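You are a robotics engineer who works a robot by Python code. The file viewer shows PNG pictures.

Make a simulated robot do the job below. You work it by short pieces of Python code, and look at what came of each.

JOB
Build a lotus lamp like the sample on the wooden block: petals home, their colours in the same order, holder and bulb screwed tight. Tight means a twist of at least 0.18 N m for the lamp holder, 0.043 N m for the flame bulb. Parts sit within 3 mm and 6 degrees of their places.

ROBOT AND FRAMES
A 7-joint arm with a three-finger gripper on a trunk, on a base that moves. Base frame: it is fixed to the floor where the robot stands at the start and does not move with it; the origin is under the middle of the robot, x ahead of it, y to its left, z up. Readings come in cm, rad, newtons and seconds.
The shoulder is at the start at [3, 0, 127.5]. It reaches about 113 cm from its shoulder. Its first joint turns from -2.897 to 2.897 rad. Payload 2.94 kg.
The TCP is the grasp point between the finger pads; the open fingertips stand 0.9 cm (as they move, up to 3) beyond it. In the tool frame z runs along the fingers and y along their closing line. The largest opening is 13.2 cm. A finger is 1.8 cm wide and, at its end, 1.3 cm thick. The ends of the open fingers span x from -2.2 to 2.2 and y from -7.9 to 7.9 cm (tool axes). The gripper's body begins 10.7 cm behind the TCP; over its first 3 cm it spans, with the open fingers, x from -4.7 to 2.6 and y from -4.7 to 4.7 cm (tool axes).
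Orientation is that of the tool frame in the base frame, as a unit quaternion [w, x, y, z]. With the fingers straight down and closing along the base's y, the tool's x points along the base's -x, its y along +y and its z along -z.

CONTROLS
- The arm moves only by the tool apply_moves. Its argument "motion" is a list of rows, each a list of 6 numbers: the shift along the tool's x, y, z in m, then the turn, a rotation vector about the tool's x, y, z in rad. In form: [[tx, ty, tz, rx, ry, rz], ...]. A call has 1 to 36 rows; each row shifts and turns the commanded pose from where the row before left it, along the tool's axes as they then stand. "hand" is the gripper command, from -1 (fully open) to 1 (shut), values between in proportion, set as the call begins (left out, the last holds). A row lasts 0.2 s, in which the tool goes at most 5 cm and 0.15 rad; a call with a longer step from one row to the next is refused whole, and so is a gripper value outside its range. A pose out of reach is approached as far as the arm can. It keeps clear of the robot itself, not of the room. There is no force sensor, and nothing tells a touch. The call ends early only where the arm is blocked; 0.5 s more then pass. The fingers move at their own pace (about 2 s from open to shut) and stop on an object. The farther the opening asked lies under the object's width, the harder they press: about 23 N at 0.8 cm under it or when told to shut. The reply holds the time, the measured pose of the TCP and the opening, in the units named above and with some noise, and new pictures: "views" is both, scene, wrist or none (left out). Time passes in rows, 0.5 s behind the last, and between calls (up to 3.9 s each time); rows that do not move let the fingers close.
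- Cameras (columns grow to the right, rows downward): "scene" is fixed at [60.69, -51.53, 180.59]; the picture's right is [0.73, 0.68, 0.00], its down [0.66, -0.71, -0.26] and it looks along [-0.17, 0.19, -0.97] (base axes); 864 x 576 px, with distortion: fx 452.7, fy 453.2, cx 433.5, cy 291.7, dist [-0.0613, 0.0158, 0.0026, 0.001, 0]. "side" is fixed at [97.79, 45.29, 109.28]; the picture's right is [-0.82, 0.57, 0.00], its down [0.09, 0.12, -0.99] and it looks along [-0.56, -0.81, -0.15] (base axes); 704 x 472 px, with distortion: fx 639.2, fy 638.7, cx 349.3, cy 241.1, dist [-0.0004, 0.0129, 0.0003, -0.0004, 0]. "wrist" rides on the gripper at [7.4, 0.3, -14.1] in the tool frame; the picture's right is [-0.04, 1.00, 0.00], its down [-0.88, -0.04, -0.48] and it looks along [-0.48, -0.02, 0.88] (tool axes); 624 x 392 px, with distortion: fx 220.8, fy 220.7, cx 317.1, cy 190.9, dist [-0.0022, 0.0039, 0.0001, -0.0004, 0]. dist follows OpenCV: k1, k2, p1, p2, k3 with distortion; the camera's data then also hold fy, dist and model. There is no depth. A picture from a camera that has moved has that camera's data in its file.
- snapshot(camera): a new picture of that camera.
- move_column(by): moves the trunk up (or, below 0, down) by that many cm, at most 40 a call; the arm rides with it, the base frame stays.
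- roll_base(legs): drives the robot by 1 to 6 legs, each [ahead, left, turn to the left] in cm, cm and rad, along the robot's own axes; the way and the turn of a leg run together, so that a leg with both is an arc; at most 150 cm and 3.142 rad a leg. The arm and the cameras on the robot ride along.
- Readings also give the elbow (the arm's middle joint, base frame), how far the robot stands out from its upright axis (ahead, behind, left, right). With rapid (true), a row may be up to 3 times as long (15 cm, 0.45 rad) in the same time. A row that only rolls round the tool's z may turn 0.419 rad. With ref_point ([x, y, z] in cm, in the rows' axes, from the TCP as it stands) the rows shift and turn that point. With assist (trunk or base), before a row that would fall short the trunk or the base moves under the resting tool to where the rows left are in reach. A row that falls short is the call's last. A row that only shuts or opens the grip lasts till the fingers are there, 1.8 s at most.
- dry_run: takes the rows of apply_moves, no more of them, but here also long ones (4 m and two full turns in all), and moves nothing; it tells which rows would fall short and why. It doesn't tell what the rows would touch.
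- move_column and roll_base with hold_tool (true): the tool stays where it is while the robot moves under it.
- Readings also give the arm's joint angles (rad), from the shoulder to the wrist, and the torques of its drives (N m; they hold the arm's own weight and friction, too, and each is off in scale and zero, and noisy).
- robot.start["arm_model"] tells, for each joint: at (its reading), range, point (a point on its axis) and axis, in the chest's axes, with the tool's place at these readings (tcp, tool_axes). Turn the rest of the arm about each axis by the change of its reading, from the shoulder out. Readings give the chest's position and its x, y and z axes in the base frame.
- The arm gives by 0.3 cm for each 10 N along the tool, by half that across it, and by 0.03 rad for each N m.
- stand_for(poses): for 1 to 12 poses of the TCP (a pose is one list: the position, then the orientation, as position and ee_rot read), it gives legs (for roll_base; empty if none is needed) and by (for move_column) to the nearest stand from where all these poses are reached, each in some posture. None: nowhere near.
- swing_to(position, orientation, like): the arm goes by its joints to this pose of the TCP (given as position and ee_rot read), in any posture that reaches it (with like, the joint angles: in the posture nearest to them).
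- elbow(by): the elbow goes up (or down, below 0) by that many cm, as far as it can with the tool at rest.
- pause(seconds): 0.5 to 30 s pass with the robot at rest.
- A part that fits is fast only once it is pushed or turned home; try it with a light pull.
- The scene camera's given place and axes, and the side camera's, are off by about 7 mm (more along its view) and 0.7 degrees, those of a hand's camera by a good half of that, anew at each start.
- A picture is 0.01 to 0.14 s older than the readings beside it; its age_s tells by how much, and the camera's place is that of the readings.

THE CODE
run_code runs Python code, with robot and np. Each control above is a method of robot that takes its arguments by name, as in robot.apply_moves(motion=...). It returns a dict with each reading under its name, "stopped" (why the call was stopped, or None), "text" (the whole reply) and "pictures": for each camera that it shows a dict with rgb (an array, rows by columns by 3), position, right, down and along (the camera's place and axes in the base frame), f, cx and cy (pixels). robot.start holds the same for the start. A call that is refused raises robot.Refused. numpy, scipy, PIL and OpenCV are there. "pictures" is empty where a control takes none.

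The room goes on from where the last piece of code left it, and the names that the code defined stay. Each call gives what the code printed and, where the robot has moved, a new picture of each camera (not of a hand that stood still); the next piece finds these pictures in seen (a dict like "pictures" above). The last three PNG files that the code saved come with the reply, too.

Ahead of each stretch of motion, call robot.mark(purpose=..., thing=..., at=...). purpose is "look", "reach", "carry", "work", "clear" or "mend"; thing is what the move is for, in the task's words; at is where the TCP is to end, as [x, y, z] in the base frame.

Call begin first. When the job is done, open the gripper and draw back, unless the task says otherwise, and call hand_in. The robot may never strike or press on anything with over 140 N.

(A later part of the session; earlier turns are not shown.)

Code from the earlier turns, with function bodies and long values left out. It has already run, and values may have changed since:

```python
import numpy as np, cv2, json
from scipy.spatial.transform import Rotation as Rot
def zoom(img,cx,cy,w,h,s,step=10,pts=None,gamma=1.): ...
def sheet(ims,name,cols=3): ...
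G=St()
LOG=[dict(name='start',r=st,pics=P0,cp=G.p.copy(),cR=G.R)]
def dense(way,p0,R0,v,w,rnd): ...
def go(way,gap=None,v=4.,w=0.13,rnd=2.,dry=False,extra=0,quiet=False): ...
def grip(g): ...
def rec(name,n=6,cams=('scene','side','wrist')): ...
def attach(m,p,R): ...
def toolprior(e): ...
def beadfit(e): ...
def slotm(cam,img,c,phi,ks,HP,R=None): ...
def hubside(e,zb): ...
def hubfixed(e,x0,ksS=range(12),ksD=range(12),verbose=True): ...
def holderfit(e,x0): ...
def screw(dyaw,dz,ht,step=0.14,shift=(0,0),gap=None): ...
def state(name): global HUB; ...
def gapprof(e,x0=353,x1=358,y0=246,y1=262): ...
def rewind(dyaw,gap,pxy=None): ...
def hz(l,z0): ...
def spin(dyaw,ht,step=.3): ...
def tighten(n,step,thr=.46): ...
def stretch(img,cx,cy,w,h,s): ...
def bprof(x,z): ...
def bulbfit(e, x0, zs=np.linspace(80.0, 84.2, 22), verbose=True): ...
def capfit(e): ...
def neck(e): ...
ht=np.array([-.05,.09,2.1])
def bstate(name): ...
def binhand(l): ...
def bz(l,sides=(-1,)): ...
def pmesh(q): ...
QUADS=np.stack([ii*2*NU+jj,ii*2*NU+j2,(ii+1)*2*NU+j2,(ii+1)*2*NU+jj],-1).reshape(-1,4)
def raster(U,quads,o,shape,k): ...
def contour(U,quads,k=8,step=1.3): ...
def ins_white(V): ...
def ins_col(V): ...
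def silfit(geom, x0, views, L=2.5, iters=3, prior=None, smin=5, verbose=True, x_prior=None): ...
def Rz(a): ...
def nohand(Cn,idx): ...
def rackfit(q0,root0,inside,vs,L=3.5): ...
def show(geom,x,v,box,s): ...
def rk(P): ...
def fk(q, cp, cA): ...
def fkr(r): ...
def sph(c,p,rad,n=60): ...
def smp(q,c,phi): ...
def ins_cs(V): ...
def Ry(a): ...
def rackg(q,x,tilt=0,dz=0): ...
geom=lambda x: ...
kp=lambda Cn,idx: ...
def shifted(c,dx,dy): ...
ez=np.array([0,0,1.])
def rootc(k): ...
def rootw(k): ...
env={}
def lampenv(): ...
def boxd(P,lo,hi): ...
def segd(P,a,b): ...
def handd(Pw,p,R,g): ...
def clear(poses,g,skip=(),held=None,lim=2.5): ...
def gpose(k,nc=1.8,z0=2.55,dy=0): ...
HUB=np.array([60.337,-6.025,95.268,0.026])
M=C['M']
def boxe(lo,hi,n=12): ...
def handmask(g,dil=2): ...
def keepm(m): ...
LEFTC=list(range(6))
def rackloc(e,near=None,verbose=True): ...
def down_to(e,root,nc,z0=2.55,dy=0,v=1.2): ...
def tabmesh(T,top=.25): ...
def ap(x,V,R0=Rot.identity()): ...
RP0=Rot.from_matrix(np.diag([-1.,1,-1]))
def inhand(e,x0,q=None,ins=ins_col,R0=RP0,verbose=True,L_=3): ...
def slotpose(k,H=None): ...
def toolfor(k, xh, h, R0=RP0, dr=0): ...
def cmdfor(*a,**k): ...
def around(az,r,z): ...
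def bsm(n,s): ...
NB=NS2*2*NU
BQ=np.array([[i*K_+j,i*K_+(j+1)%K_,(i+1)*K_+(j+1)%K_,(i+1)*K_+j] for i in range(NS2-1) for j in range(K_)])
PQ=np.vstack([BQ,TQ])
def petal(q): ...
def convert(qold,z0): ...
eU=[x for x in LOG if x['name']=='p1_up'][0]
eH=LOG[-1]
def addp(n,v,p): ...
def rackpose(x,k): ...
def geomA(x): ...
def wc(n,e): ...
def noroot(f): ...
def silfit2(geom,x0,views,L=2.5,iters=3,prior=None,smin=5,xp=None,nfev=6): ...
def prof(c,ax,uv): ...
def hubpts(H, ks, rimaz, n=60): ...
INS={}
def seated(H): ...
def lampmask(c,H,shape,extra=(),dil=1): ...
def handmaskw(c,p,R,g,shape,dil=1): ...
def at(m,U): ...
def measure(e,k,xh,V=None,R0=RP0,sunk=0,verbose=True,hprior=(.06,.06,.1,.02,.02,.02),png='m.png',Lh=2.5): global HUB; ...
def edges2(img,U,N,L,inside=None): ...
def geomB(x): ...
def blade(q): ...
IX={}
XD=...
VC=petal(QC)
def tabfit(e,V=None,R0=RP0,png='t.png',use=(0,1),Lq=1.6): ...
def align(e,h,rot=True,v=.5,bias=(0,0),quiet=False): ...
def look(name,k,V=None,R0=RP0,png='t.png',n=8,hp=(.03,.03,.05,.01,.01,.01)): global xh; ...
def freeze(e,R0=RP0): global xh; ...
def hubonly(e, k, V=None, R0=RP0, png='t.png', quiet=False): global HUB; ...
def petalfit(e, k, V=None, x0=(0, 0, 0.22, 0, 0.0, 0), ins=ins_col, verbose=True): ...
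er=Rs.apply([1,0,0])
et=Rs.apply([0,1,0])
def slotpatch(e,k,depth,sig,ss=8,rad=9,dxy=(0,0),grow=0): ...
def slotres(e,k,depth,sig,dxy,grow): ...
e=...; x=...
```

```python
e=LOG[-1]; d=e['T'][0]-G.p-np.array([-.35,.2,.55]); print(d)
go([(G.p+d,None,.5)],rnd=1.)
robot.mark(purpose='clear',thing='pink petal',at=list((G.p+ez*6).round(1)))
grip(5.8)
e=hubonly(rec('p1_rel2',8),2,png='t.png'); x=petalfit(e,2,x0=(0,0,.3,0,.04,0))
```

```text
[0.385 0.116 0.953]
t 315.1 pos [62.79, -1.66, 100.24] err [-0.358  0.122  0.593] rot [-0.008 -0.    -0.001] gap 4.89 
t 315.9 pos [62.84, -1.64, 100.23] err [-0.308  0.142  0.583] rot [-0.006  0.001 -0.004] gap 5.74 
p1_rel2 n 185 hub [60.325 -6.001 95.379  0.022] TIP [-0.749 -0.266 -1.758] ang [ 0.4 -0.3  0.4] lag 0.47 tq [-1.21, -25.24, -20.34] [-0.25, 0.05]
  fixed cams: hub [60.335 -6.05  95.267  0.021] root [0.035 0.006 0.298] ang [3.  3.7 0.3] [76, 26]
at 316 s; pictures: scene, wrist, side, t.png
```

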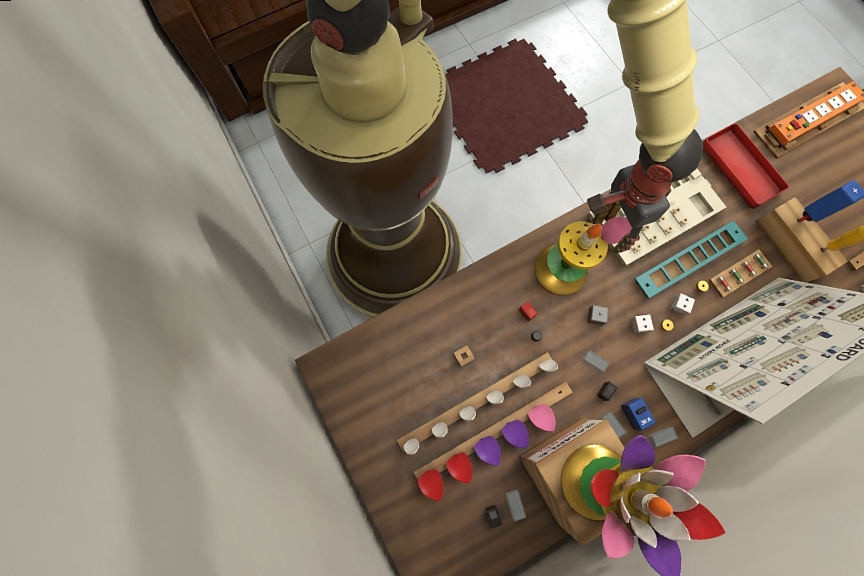

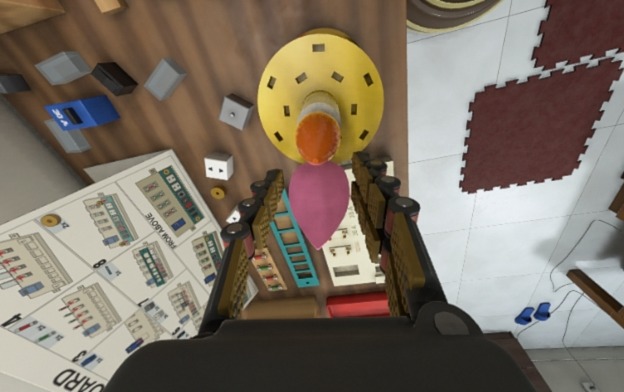

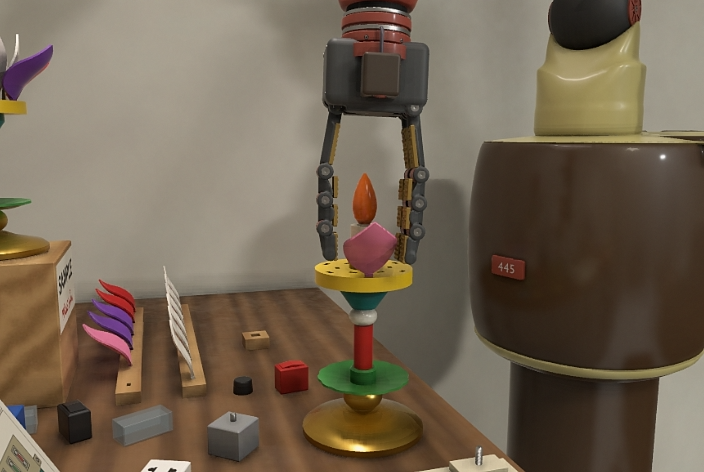

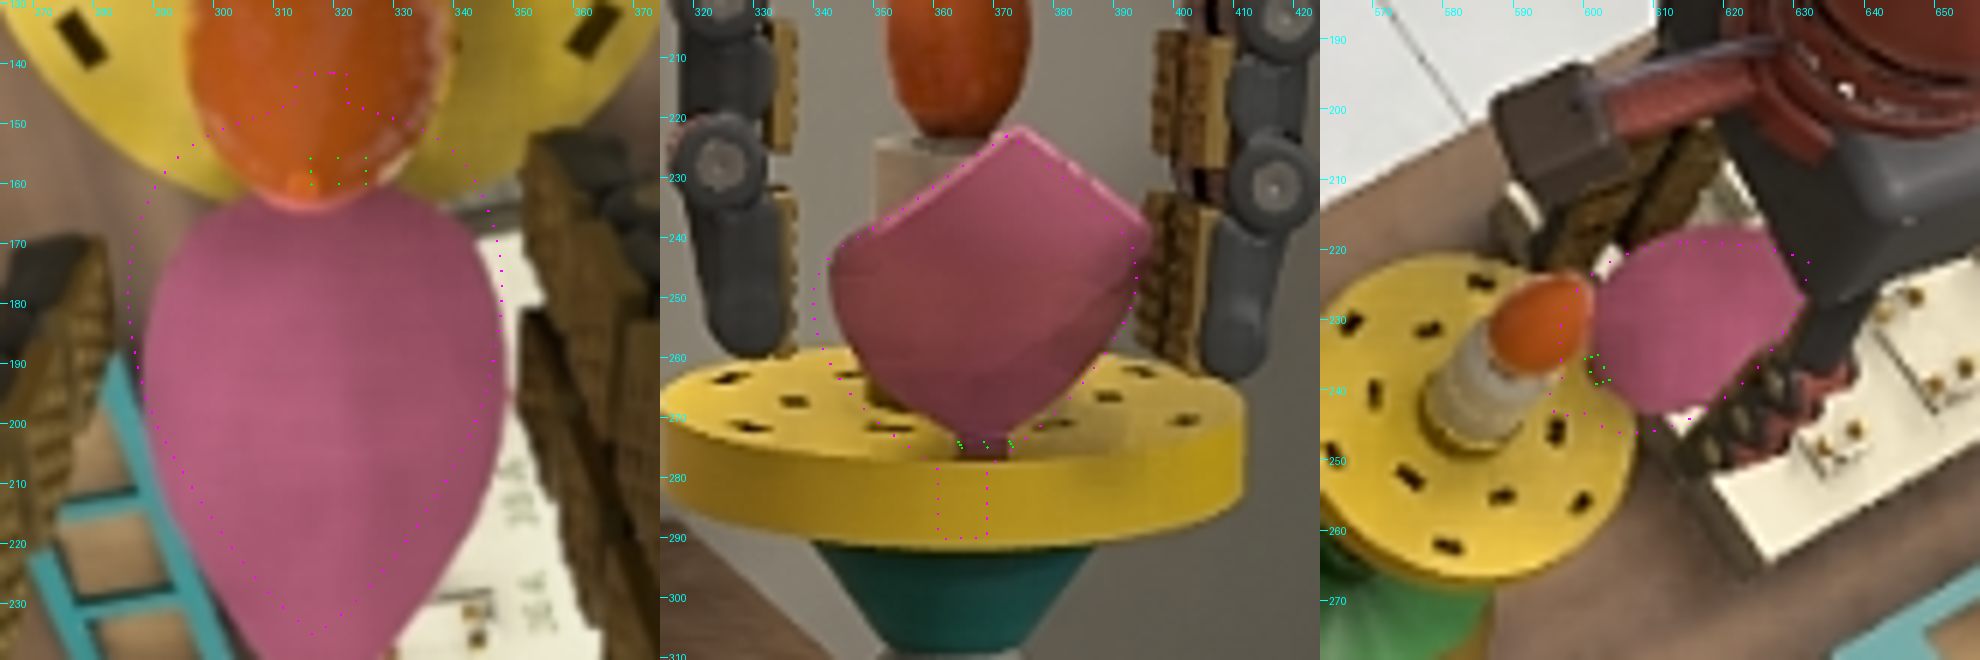

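```python
robot.mark(purpose='work',thing='pink petal',at=list((G.p+et*.6).round(1)))
go([(G.p+et*.66+er*.4+ez*.3,None,.35)],rnd=1.)
e=hubonly(rec('p1_nudge',8),2,png='t.png'); x=petalfit(e,2,x0=(0,0,.3,0.01,.06,0))
```

```text
t 316.9 pos [62.46, -1.0, 100.56] err [-0.301  0.115  0.613] rot [-0.006  0.001 -0.001] gap 5.74 
p1_nudge n 194 hub [60.223 -6.01  95.463  0.02 ] TIP [-0.334  0.283 -1.559] ang [ 0.3 -0.2  0.4] lag 0.37 tq [-0.98, -24.65, -20.35] [-0.21, 0.17]
  fixed cams: hub [60.334 -6.051 95.268  0.022] root [ 0.035 -0.     0.304] ang [2.2 3.7 0.5] [82, 34]
at 317 s; pictures: scene, wrist, side, t.png
```

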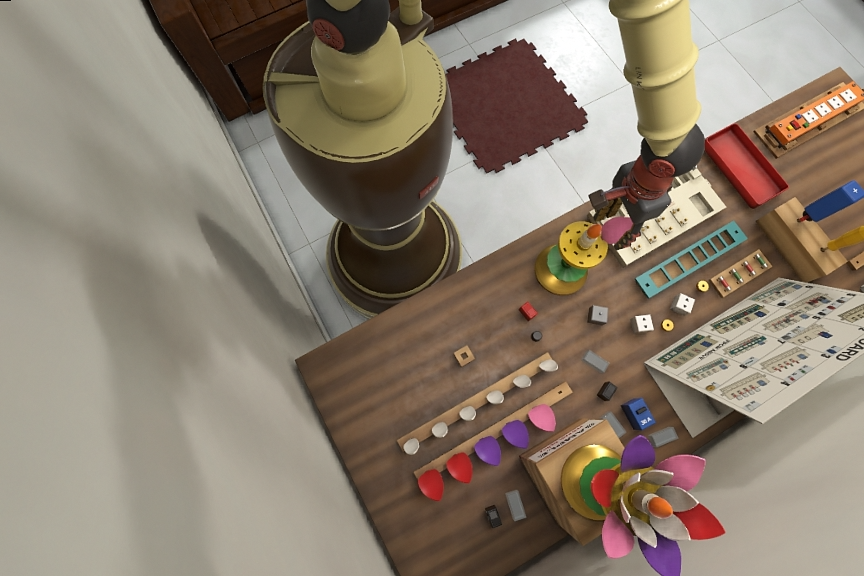

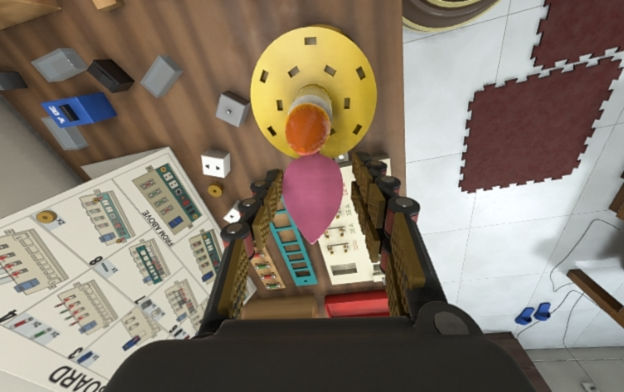

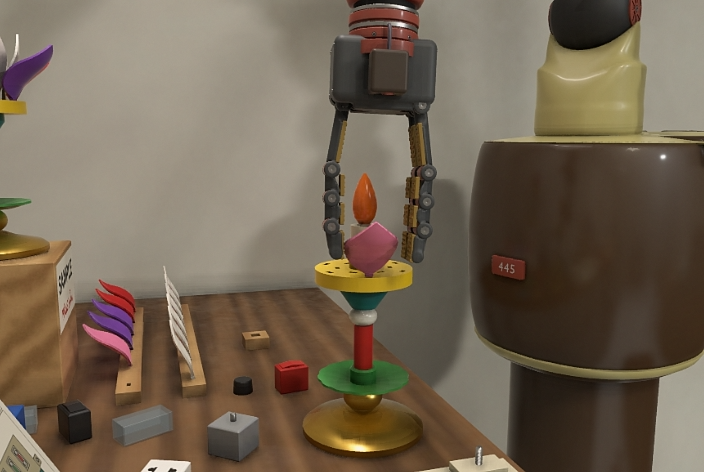

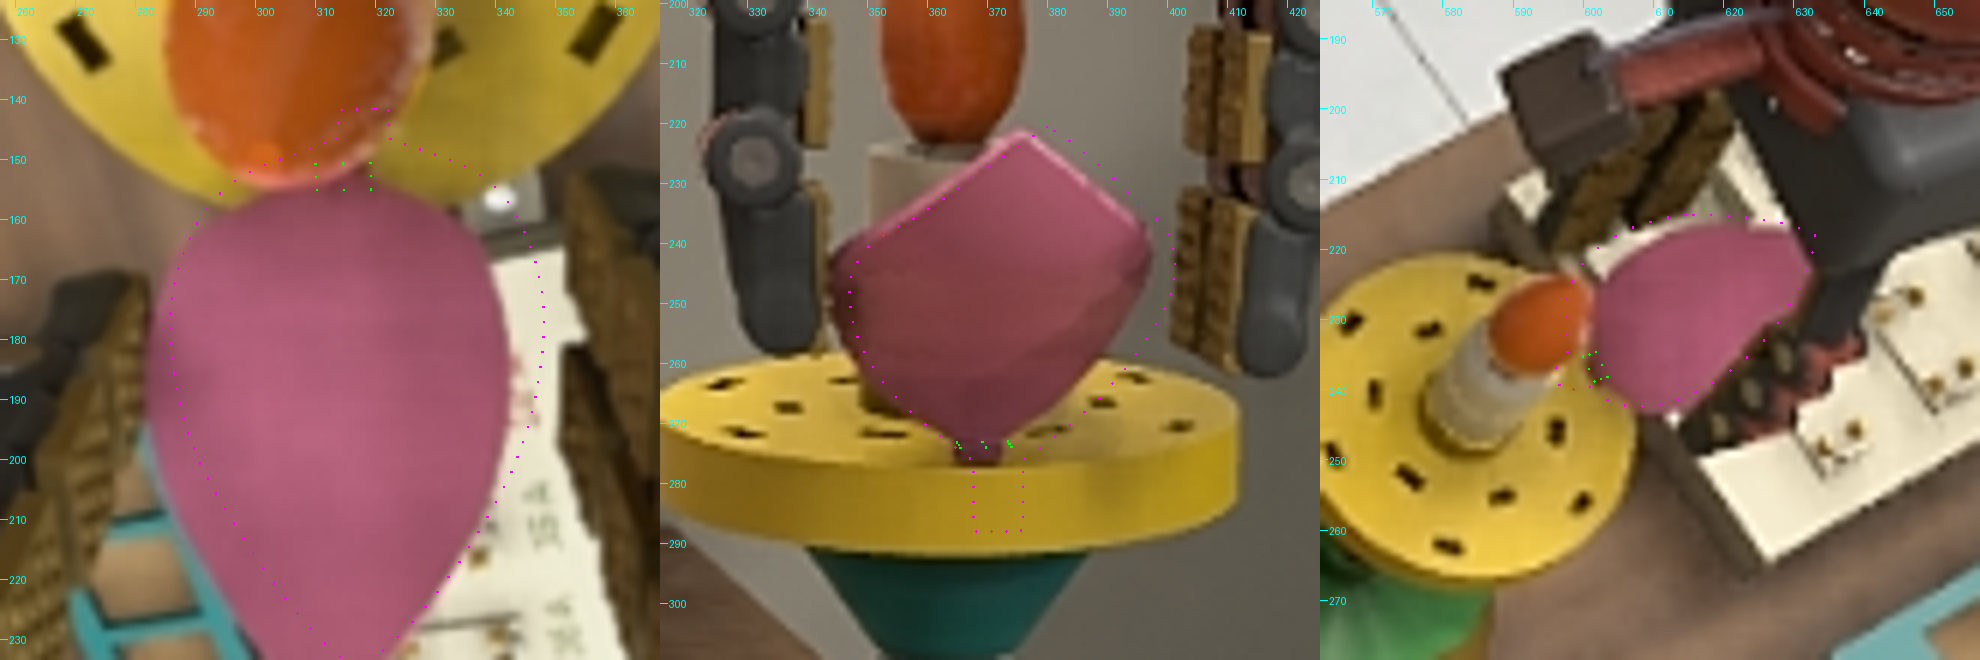

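```python
p_=G.p.copy()
go([(p_+et*.17,None,.17),(p_+et*.17,None),(p_-et*.22+er*.2,None,.4)],rnd=.5,quiet=True)
robot.mark(purpose='clear',thing='pink petal',at=list((p_+ez*6).round(1)))
go([(G.p+ez*3,None,2.),(G.p+ez*5.5+er*.8,None,3)],rnd=1.)
e=hubonly(rec('p1_off',8),2,png=None); x=petalfit(e,2,x0=(0,0,.3,0.01,.06,0))
def seatV(V,pitch=.065): return np.array([.035,0,.29])+Ry(pitch).apply(V)
INS[2]=seatV(VC); HUB=np.r_[hubfixed(e,HUB,verbose=False)]; print(HUB)
def updenv():
    lampenv()
    for k,V in INS.items(): env['s%d'%k]=(slotpose(k)[0]+slotpose(k)[1].apply(V))[::2]
updenv()
# refined rack model
RK=XD[IX['rk']][:4].copy(); nR=np.array([np.cos(RK[2]),np.sin(RK[2]),0]); tR=np.array([-nR[1],nR[0],0]); O0=np.array([RK[0],RK[1],0]); yawR=np.degrees(RK[2])
for k in LEFTC:
    p,R=rackpose(XD,k); env['c%d'%k]=p+R.apply(VC[:NB])
def yawof(R,ref):
    x=R.apply([-1,0,0]); y=np.degrees(np.arctan2(x[1],x[0])); return y+360*np.round((ref-y)/360)
def blend(R0,y0,R1,y1,f):
    # turn by yaw from y0 to y1 (unwrapped), the lean blended
    T0=Rz(-np.radians(y0))*R0; T1=Rz(-np.radians(y1))*R1
    return Rz(np.radians(y0+f*(y1-y0)))*(T0*Rot.from_rotvec((T0.inv()*T1).as_rotvec()*f))
def spread(pts,R0,y0,R1,y1,i0,i1,speeds={}):
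    # pts[0] is the start; the turn is spread over the way from pts[i0] to pts[i1]
    s=np.r_[0,np.cumsum([np.linalg.norm(b-a) for a,b in zip(pts[:-1],pts[1:])])]; way=[]
    for i in range(1,len(pts)):
        n=4 if i0<i<=i1 else 1
        for j in range(1,n+1):
            p=pts[i-1]+(pts[i]-pts[i-1])*j/n; ss=s[i-1]+(s[i]-s[i-1])*j/n; f=np.clip((ss-s[i0])/(s[i1]-s[i0]),0,1)
            way.append((p,blend(R0,y0,R1,y1,f),speeds.get(i,4.5)))
    return way
OFFR=np.array([-.28,.22,.48]); G.yaw=yawof(G.R,61)
def rackway(k,nc,dy=0,via=None):
    p,R=gpose(k,nc,dy=dy); ph=p+ez*2.6-OFFR; R=Rot.from_rotvec([-.001,-.005,0])*R
    pts=[G.p.copy()]+(via or [])+[ph-nR*5.5+tR*2+ez*8,ph-nR*1.8+ez*1.6,ph]; n=len(pts)
    return spread(pts,G.R,G.yaw,R,yawR-dy,0,n-3,{n-1:1.6,n-2:3.5})
way=rackway(4,1.8,via=[around(25,12,106.5)])
ps_=go(way,w=.14,dry=True); clear([(p+OFFR,R) for p,R in ps_],5.45)
```

```text
t 319.2 pos [63.15, -0.29, 105.92] err [-0.284  0.053  0.473] rot [-0.007  0.002 -0.006] gap 5.74 
p1_off n 219 hub [60.315 -5.994 95.388  0.021] TIP [0.707 0.168 3.979] ang [ 0.4 -0.2  0.5] lag 0.41 tq [-0.7, -25.43, -20.98] [-0.17, 0.11]
  fixed cams: hub [60.334 -6.046 95.266  0.021] root [0.006 0.084 0.294] ang [0.1 3.7 0.5] [92, 64]
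[60.334 -6.046 95.266  0.02 ]
16 every row is in reach
clear: c4/single 0.96@15, c4/pair 1.02@15, c3/single 1.15@15, sample/wrist 1.93@15, s2/pair 2.16@1
at 319 s; pictures: scene, wrist, side
```

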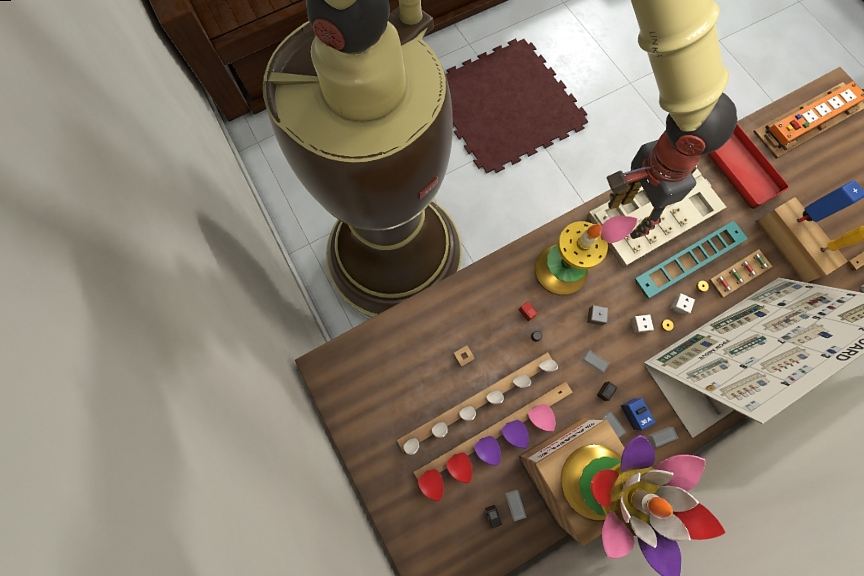

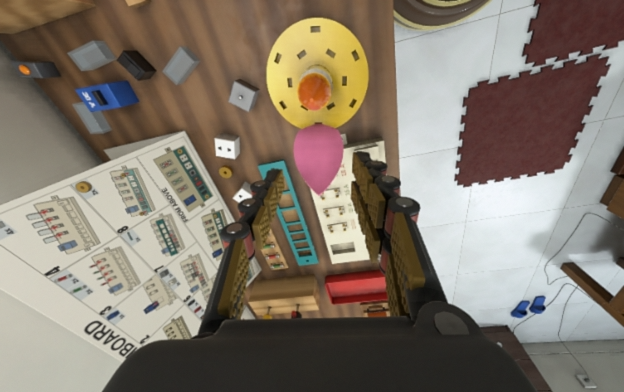

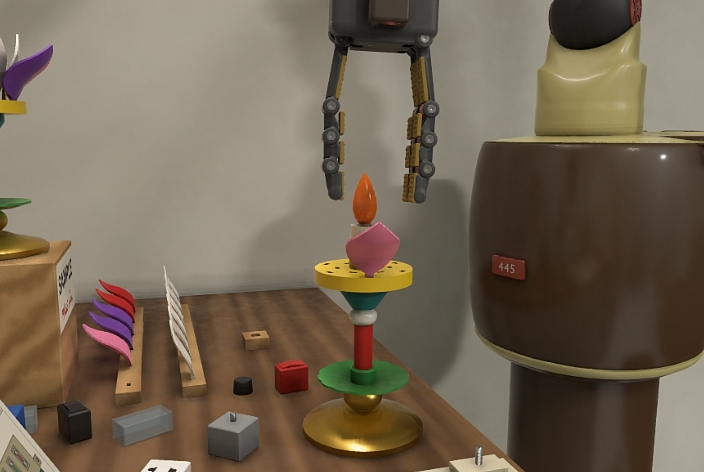

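```python
def rackloc(e,names,verbose=True):
    Wi=e['pics']['wrist']['rgb']; p0,R0=toolprior(e); kp_=keepm(handmask(e['r']['finger_gap']))
    cam=lambda x:attach(M,p0+x[:3],Rot.from_rotvec(x[3:6])*R0); c0=cam(np.zeros(6)); gs=[];vs=[]
    for n in names:
        if n not in env: continue
        big=len(env[n])==NB; vs.append((cam,Wi,len(gs),ins_col if n[0]=='c' else ins_white,noroot(kp_))); gs.append((env[n],BQ if big else QUADS))
    x=silfit2(lambda x:gs,np.zeros(6),vs,L=3,iters=3,prior=np.array([.2,.2,.1]+[.001]*3))
    e['T']=(p0+x[:3],Rot.from_rotvec(x[3:6])*R0); e['cam']=cam(x); e['gs']=gs
    if verbose: print('rackloc',[(len(r),float(np.median(abs(r)).round(2))) for r in silfit2.res],'true-cmd',e['T'][0]-e['cp'],(e['T'][1]*e['cR'].inv()).as_rotvec(),'dprior',x.round(3))
    return e['T']
def midc(k): p,R=rackpose(XD,k); return p+R.apply([1.45,0,3.2])
def down_to(e,k,nc,z0=2.55,v=1.2):
    pt,Rt=e['T']; R=e['cR']; mid=midc(k); nmid=(mid-rootc(k))@nR
    tgt=mid+nR*(nc-nmid); tgt[2]=79.1+z0+3
    d=tgt-(pt+Rt.apply([ht[0],ht[1]-.02,2.0])-R.apply([0,0,2.0])); print('move',d.round(2)); p=G.p+d
    return go([(np.r_[p[:2],G.p[2]+d[2]*.3],None,.8),(p,None,v)],rnd=1.)
def atcheck(e,k):
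    pt,Rt=e['T']; m=Rt.inv().apply(midc(k)-pt); print('blade middle in tool',m.round(2)); Wi=e['pics']['wrist']['rgb']
    zoom(Wi,310,180,150,110,7,pts=[contour(e['cam'].proj(V),Q,step=3)[0] for V,Q in e['gs']]).save('u.png'); return m
robot.mark(purpose='reach',thing='pink petal',at=list(gpose(4)[0].round(1)))
go(way,gap=5.45,w=.14); G.yaw=yawR
e=rec('p2_pre',6); rackloc(e,['c4','c3']); atcheck(e,4)
```

```text
t 323.5 pos [77.94, -35.87, 87.17] err [-0.175  0.308  0.4  ] rot [-0.003  0.006 -0.003] gap 5.49 
rackloc [(119, 0.22), (79, 0.26)] true-cmd [-0.335  0.357  0.476] [0.004 0.002 0.003] dprior [-0.199 -0.023  0.123 -0.     0.    -0.   ]
blade middle in tool [ 0.09 -0.18  4.6 ]
at 323 s; pictures: scene, wrist, side, u.png
```

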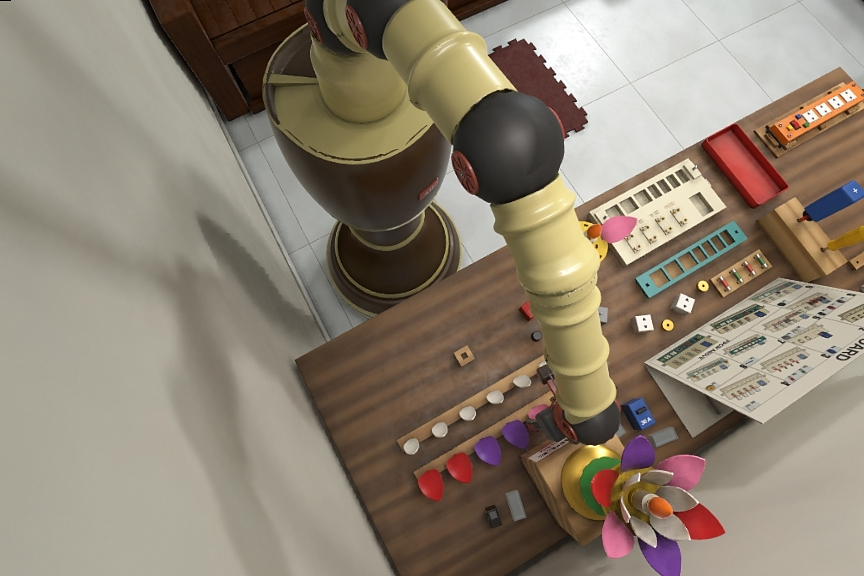

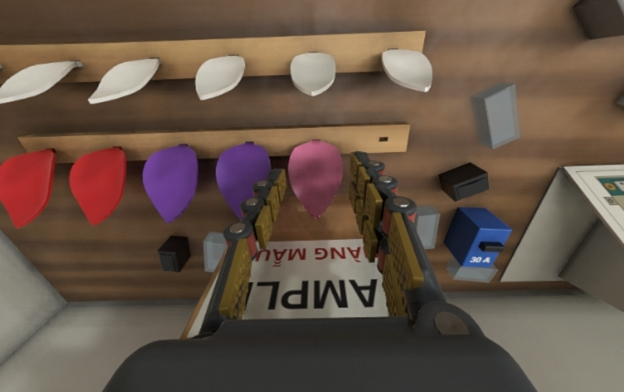

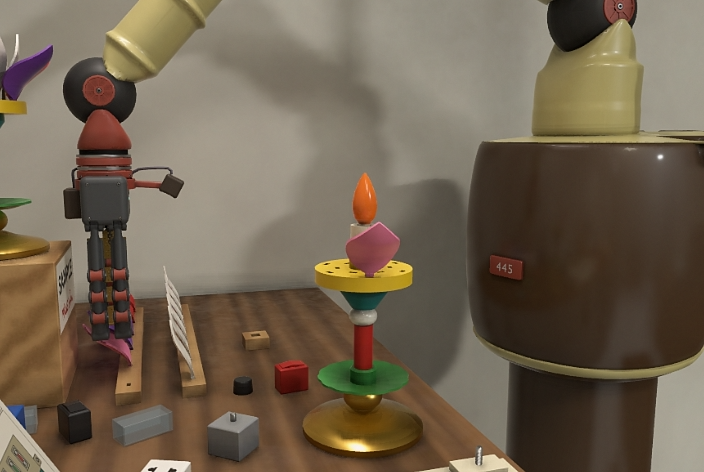

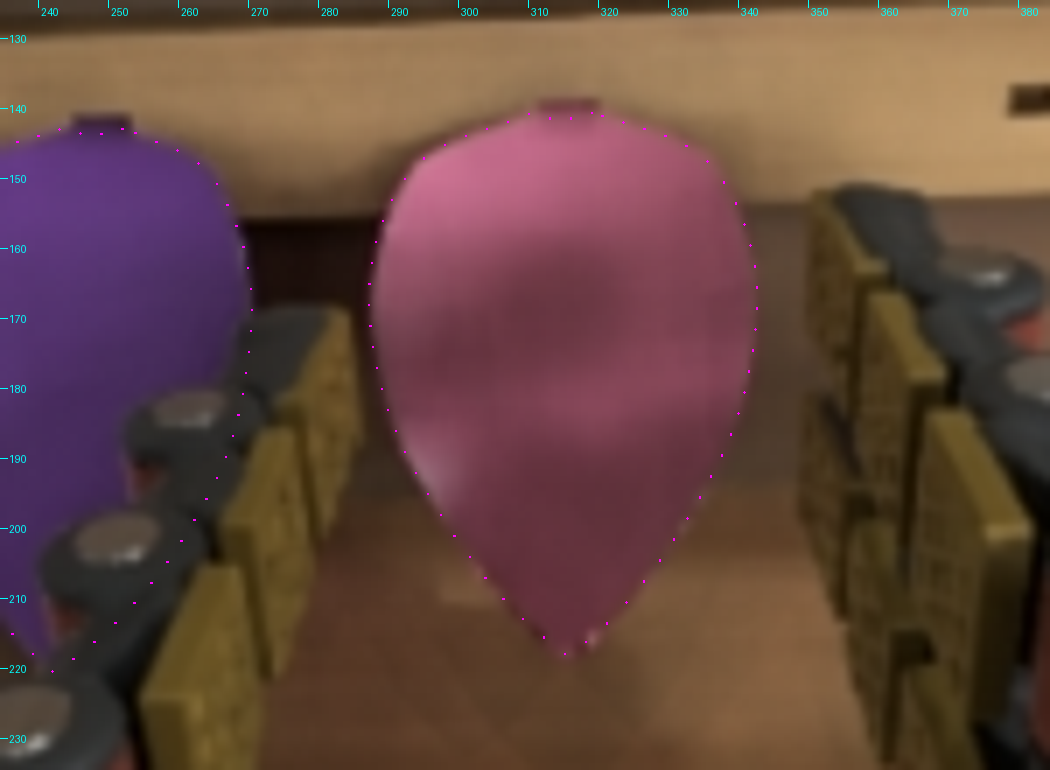

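```python
def down_to(e,k,nc,z0=2.55,v=1.2,y0=-.01):
    pt,Rt=e['T']; R=e['cR']; mid=midc(k); nmid=(mid-rootc(k))@nR
    tgt=mid+nR*(nc-nmid); tgt[2]=79.1+z0+3
    d=tgt-(pt+Rt.apply([ht[0],y0,2.0])-R.apply([0,0,2.0])); print('move',d.round(2)); p=G.p+d
    return go([(np.r_[p[:2],G.p[2]+d[2]*.3],None,.8),(p,None,v)],rnd=1.)
def inhand(e,x0,V=None,ins=None,R0=RP0,L_=2.5,pr=(.15,.15,.12,.04,.02,.04)):
    V=VC if V is None else V; Wi=e['pics']['wrist']['rgb']; kp_=keepm(handmask(e['r']['finger_gap'],0))
    x=silfit2(lambda x:[(ap(x,V,R0),PQ)],np.array(x0,float),[(M,Wi,0,ins,kp_)],L=L_,iters=4,prior=np.array(pr))
    r=silfit2.res[0]; print('in hand',x[:3].round(3),np.degrees(x[3:]).round(1),len(r),np.median(abs(r)).round(2))
    zoom(Wi,315,185,100,110,7,pts=[contour(M.proj(ap(x,V,R0)),PQ,step=2)[0]]).save('v.png'); return x
def guess(e,p,R,R0=RP0):
    pt,Rt=e['T']; return np.r_[Rt.inv().apply(p-pt),(R0.inv()*Rt.inv()*R).as_rotvec()]
down_to(e,4,1.8)
e=rec('p2_at',6); rackloc(e,['c4','c3']); m=atcheck(e,4); x0=guess(e,*rackpose(XD,4))
if abs(m[1])<.13:
    grip(4.1); robot.mark(purpose='carry',thing='pink petal',at=list(around(241.5,6,101).round(1)))
    go([(G.p+ez*1.7,None,.8)],rnd=1.)
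    e=rec('p2_up',8); xh=inhand(e,x0,ins=ins_col)
```

```text
move [ 0.   -0.17 -2.6 ]
t 324.6 pos [78.02, -36.04, 84.53] err [-0.096  0.305  0.356] rot [-0.003  0.008 -0.003] gap 5.49 
rackloc [(125, 0.2), (77, 0.23)] true-cmd [-0.326  0.429  0.527] [0.005 0.006 0.004] dprior [-0.148  0.085  0.259 -0.001  0.    -0.   ]
blade middle in tool [ 0.12 -0.08  2.06]
t 326.0 pos [77.83, -36.08, 84.57] err [-0.286  0.265  0.396] rot [-0.003  0.006 -0.001] gap 4.92 
t 327.1 pos [77.97, -36.24, 86.22] err [-0.146  0.105  0.346] rot [-0.003  0.006 -0.001] gap 4.92 
in hand [1.76  0.036 5.158] [0.8 2.7 0.7] 131 0.18
at 327 s; pictures: scene, wrist, side, u.png, v.png
```

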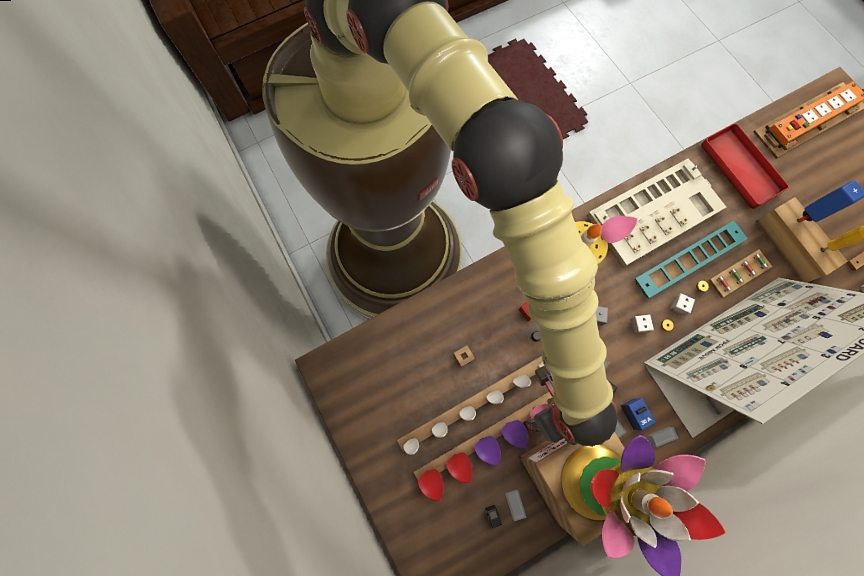

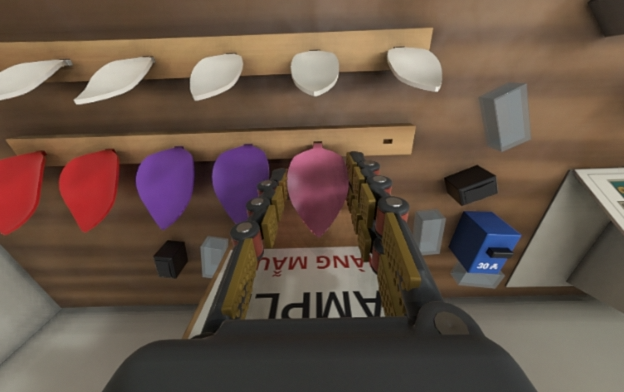

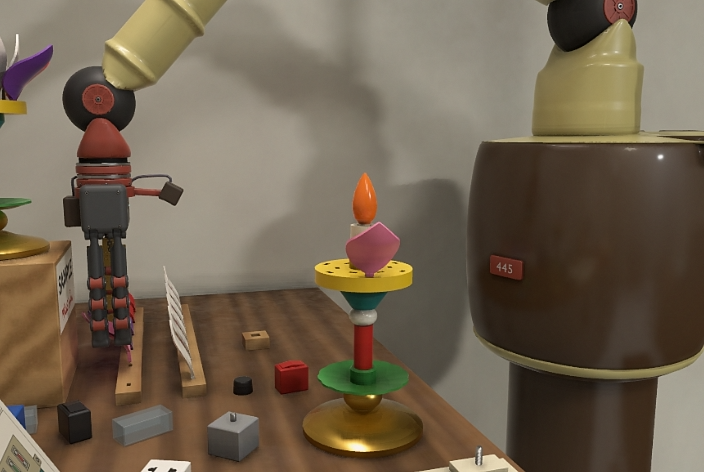

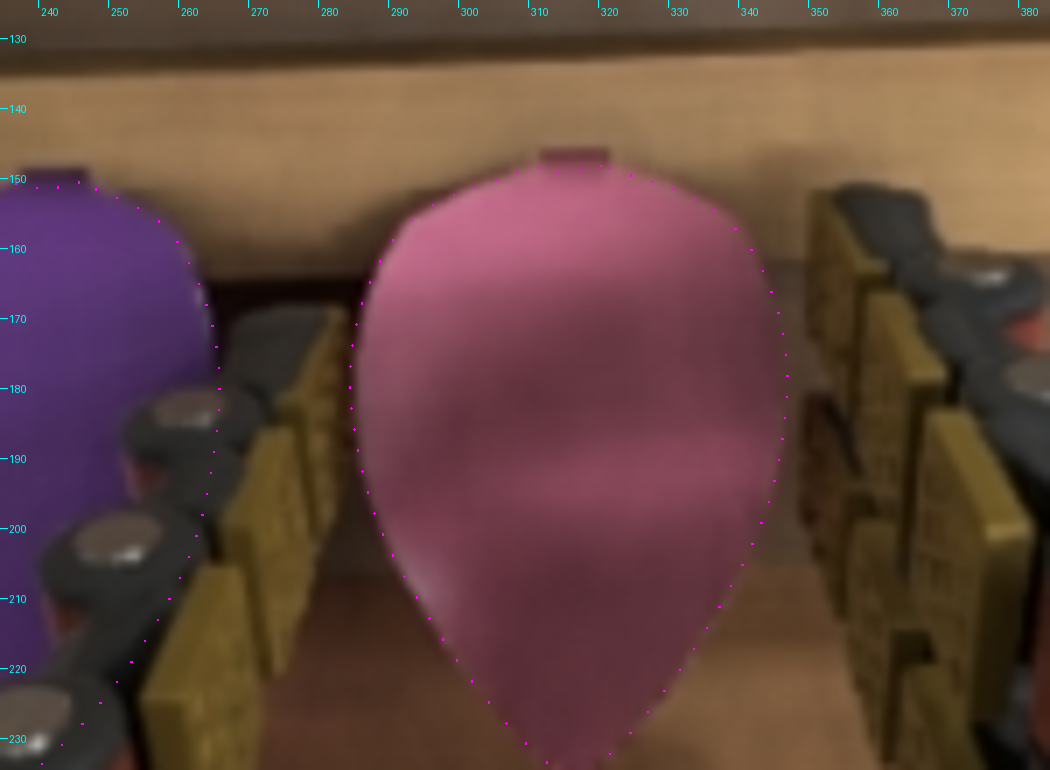

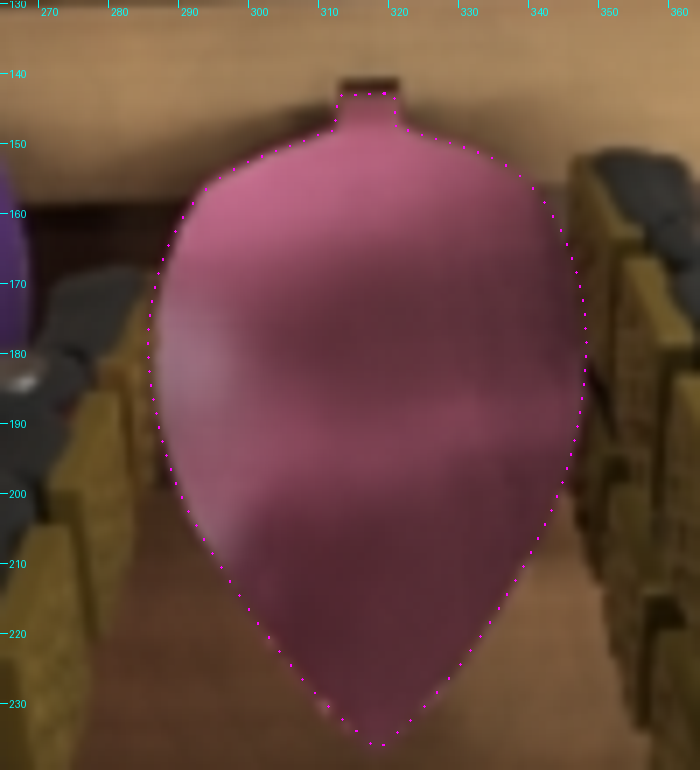

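```python
def tabrefine(e,xh,V=None,R0=RP0,ins=ins_col):
    V=VC if V is None else V; Wi=e['pics']['wrist']['rgb']; x=xh.copy()
    for it in range(3):
        W_=ap(x,V,R0); Up=M.proj(W_); Cn,Np,idx=contour(Up,PQ,step=.5); dp,sp=edges2(Wi,Cn,Np,1.5,ins); kk=(idx>=NB)&(sp>6)&(V[idx,2]<-.2)&(np.abs(Np).max(1)>.85)
        J=np.stack([((M.proj(W_[idx[kk]]+np.eye(3)[j]*.01)-Up[idx[kk]])*Np[kk]).sum(1)/.01 for j in range(2)],1)/.3; b=dp[kk]/.3; dx=np.zeros(2)
        for j in range(5):
            w=1/(1+((b-J@dx)/2.5)**2); dx=np.linalg.solve(J.T@(J*w[:,None])+np.eye(2)/.04**2,J.T@(w*b)-(x[:2]-xh[:2])/.04**2)
        x[:2]+=dx
    print('tab refine',kk.sum(),(x-xh)[:2].round(3)); return x
def tabpx(xh,V=None,R0=RP0): V=VC if V is None else V; return M.proj(ap(xh,np.array([[-.18,0,V[NB:,2].min()]]),R0))[0].round(2)
# check on the first petal: rack view against the view at the lamp
x1_=tabrefine(eU,inhand(eU,eH['xh'],ins=ins_col)); print(tabpx(x1_),'was',tabpx(eH['xh']))
xh=tabrefine(e,xh); print(tabpx(xh))
LEFTC.remove(4); env.pop('c4'); OFFL=np.array([-.33,.17,.38]); ROFF=Rot.from_rotvec([-0.002,0.002,0])
TL=-VC[NB:,2].min()+.09
def lampway(k,xh,yaw1,h=.6,via=None,R0=RP0,out=2.5,up=3.,first=None):
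    pH,RH=cmdfor(k,xh,TL+h,R0=R0); er=slotpose(k)[1].apply([1,0,0]); y1=yawof(RH,yaw1)
    pts=[G.p.copy()]+(first or [G.p-nR*2.2+ez*1.6,G.p-nR*5+ez*8.5])+(via or [])+[pH+er*out+ez*up,pH+ez*1.0,pH]; n=len(pts)
    return spread(pts,G.R,G.yaw,RH,y1,2,n-3,{1:2.,2:3.5,n-2:2.5,n-1:1.2}),y1
def check(way,g,held=None,off=None,w=.14,skip=()):
    ps_=go(way,w=w,dry=True); clear([(p+(OFFL if off is None else off),R) for p,R in ps_],g,held=held,skip=skip)
way,y1=lampway(8,xh,-118); check(way,4.92,ap(xh,VC,RP0))
```

```text
in hand [1.866 0.121 5.294] [2.  2.8 0.3] 134 0.2
tab refine 32 [-0.012  0.049]
[318.48 141.52] was [318.27 141.71]
tab refine 30 [-0.007  0.05 ]
[317.34 143.04]
21 every row is in reach
clear: w4/held 0.55@3, c3/single 0.66@0, lamp/held 0.69@20, c3/held 2.19@0, block/held 2.20@0, w4/pair 2.48@2
at 327 s; pictures: scene, wrist, side, v.png
```

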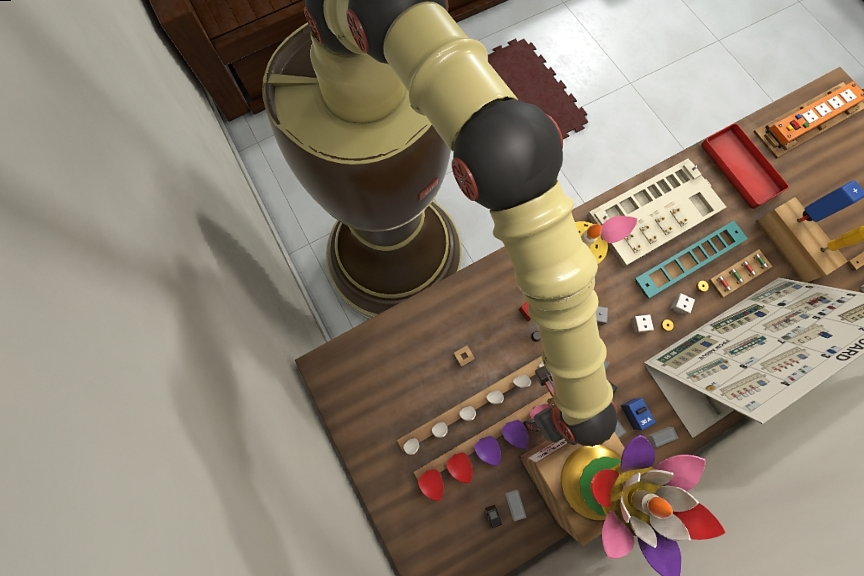

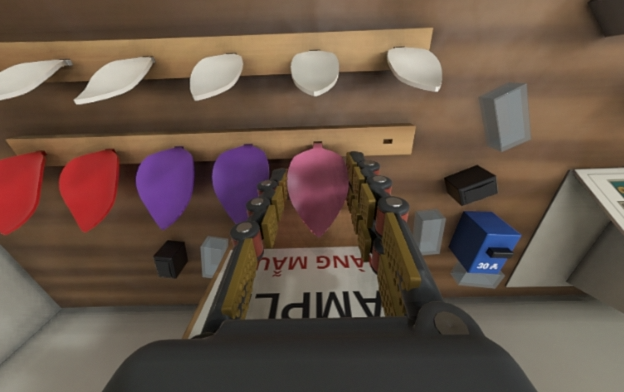

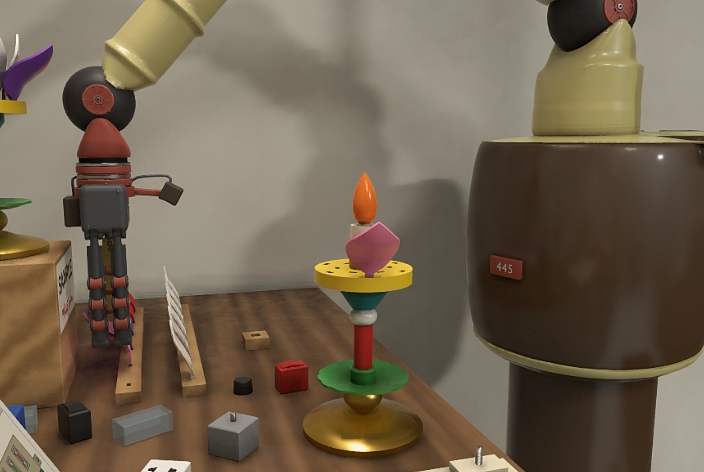

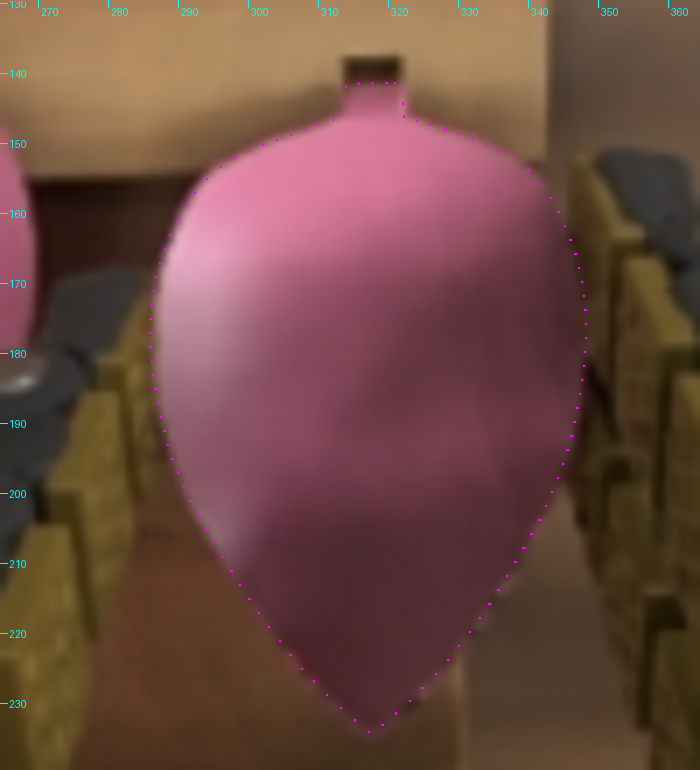

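```python
def inhandc(e,x0):
    x=inhand(e,x0,ins=ins_col)+[0.02,0.03,-.1,.01,.017,0]; return tabrefine(e,tabrefine(e,x))
xh=inhandc(e,x0); print(xh,tabpx(xh))
way,y1=lampway(8,xh,-118,first=[G.p-nR*1.7+ez*2.2,G.p-nR*3.2+ez*9]); 
ps_=dense(way,G.p,G.R,4,.14,2); clear([(p+OFFR,R) for p,R in ps_],4.92,held=ap(xh,VC,RP0))
```

```text
in hand [1.76  0.036 5.158] [0.8 2.7 0.7] 131 0.18
tab refine 32 [-0.019  0.016]
tab refine 32 [-0.001  0.001]
[1.76  0.083 5.058 0.025 0.064 0.013] [317.42 143.06]
clear: lamp/held 0.80@20, c3/single 0.82@0, w4/held 1.90@3, block/held 2.00@0, c3/held 2.30@0, sample/wrist 2.43@0
at 327 s; pictures: v.png
```

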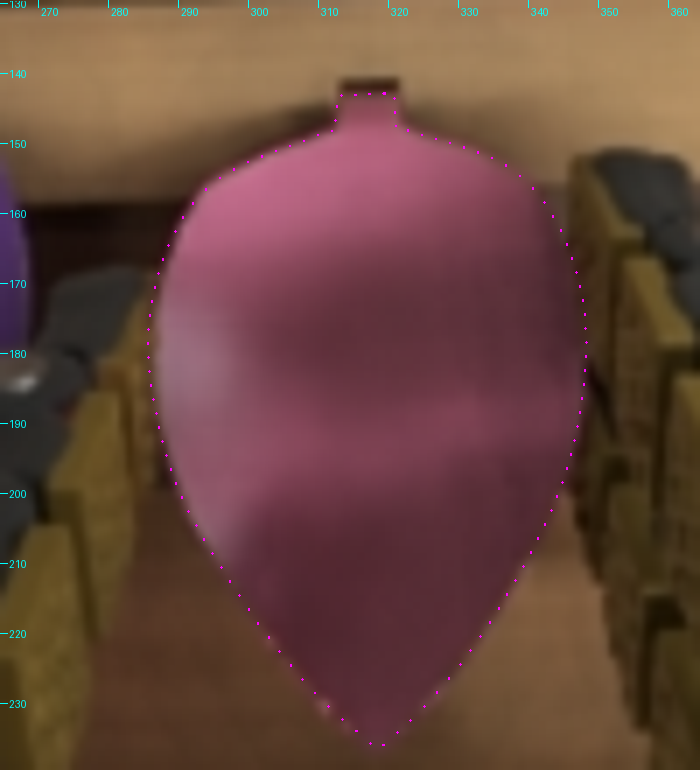

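```python
go(way,w=.14); G.yaw=y1
e=hubonly(rec('p2_hover',8),8); print(e['T'][0]-e['cp'],G.last['joint angles'])
```

```text
t 332.3 pos [57.82, -10.94, 102.42] err [-0.158  0.202  0.499] rot [ 0.001 -0.    -0.005] gap 4.92 
p2_hover n 170 hub [60.246 -6.137 95.34   0.023] TIP [-0.256  0.08   0.554] ang [-0.   0.2  0.2] lag 0.33 tq [-0.6, -23.28, -19.84] [-0.42, 0.29]
[-0.216  0.237  0.404] [-0.134, 0.202, 0.625, 1.733, -0.056, 0.634, 2.264]
at 332 s; pictures: scene, wrist, side, t.png
```

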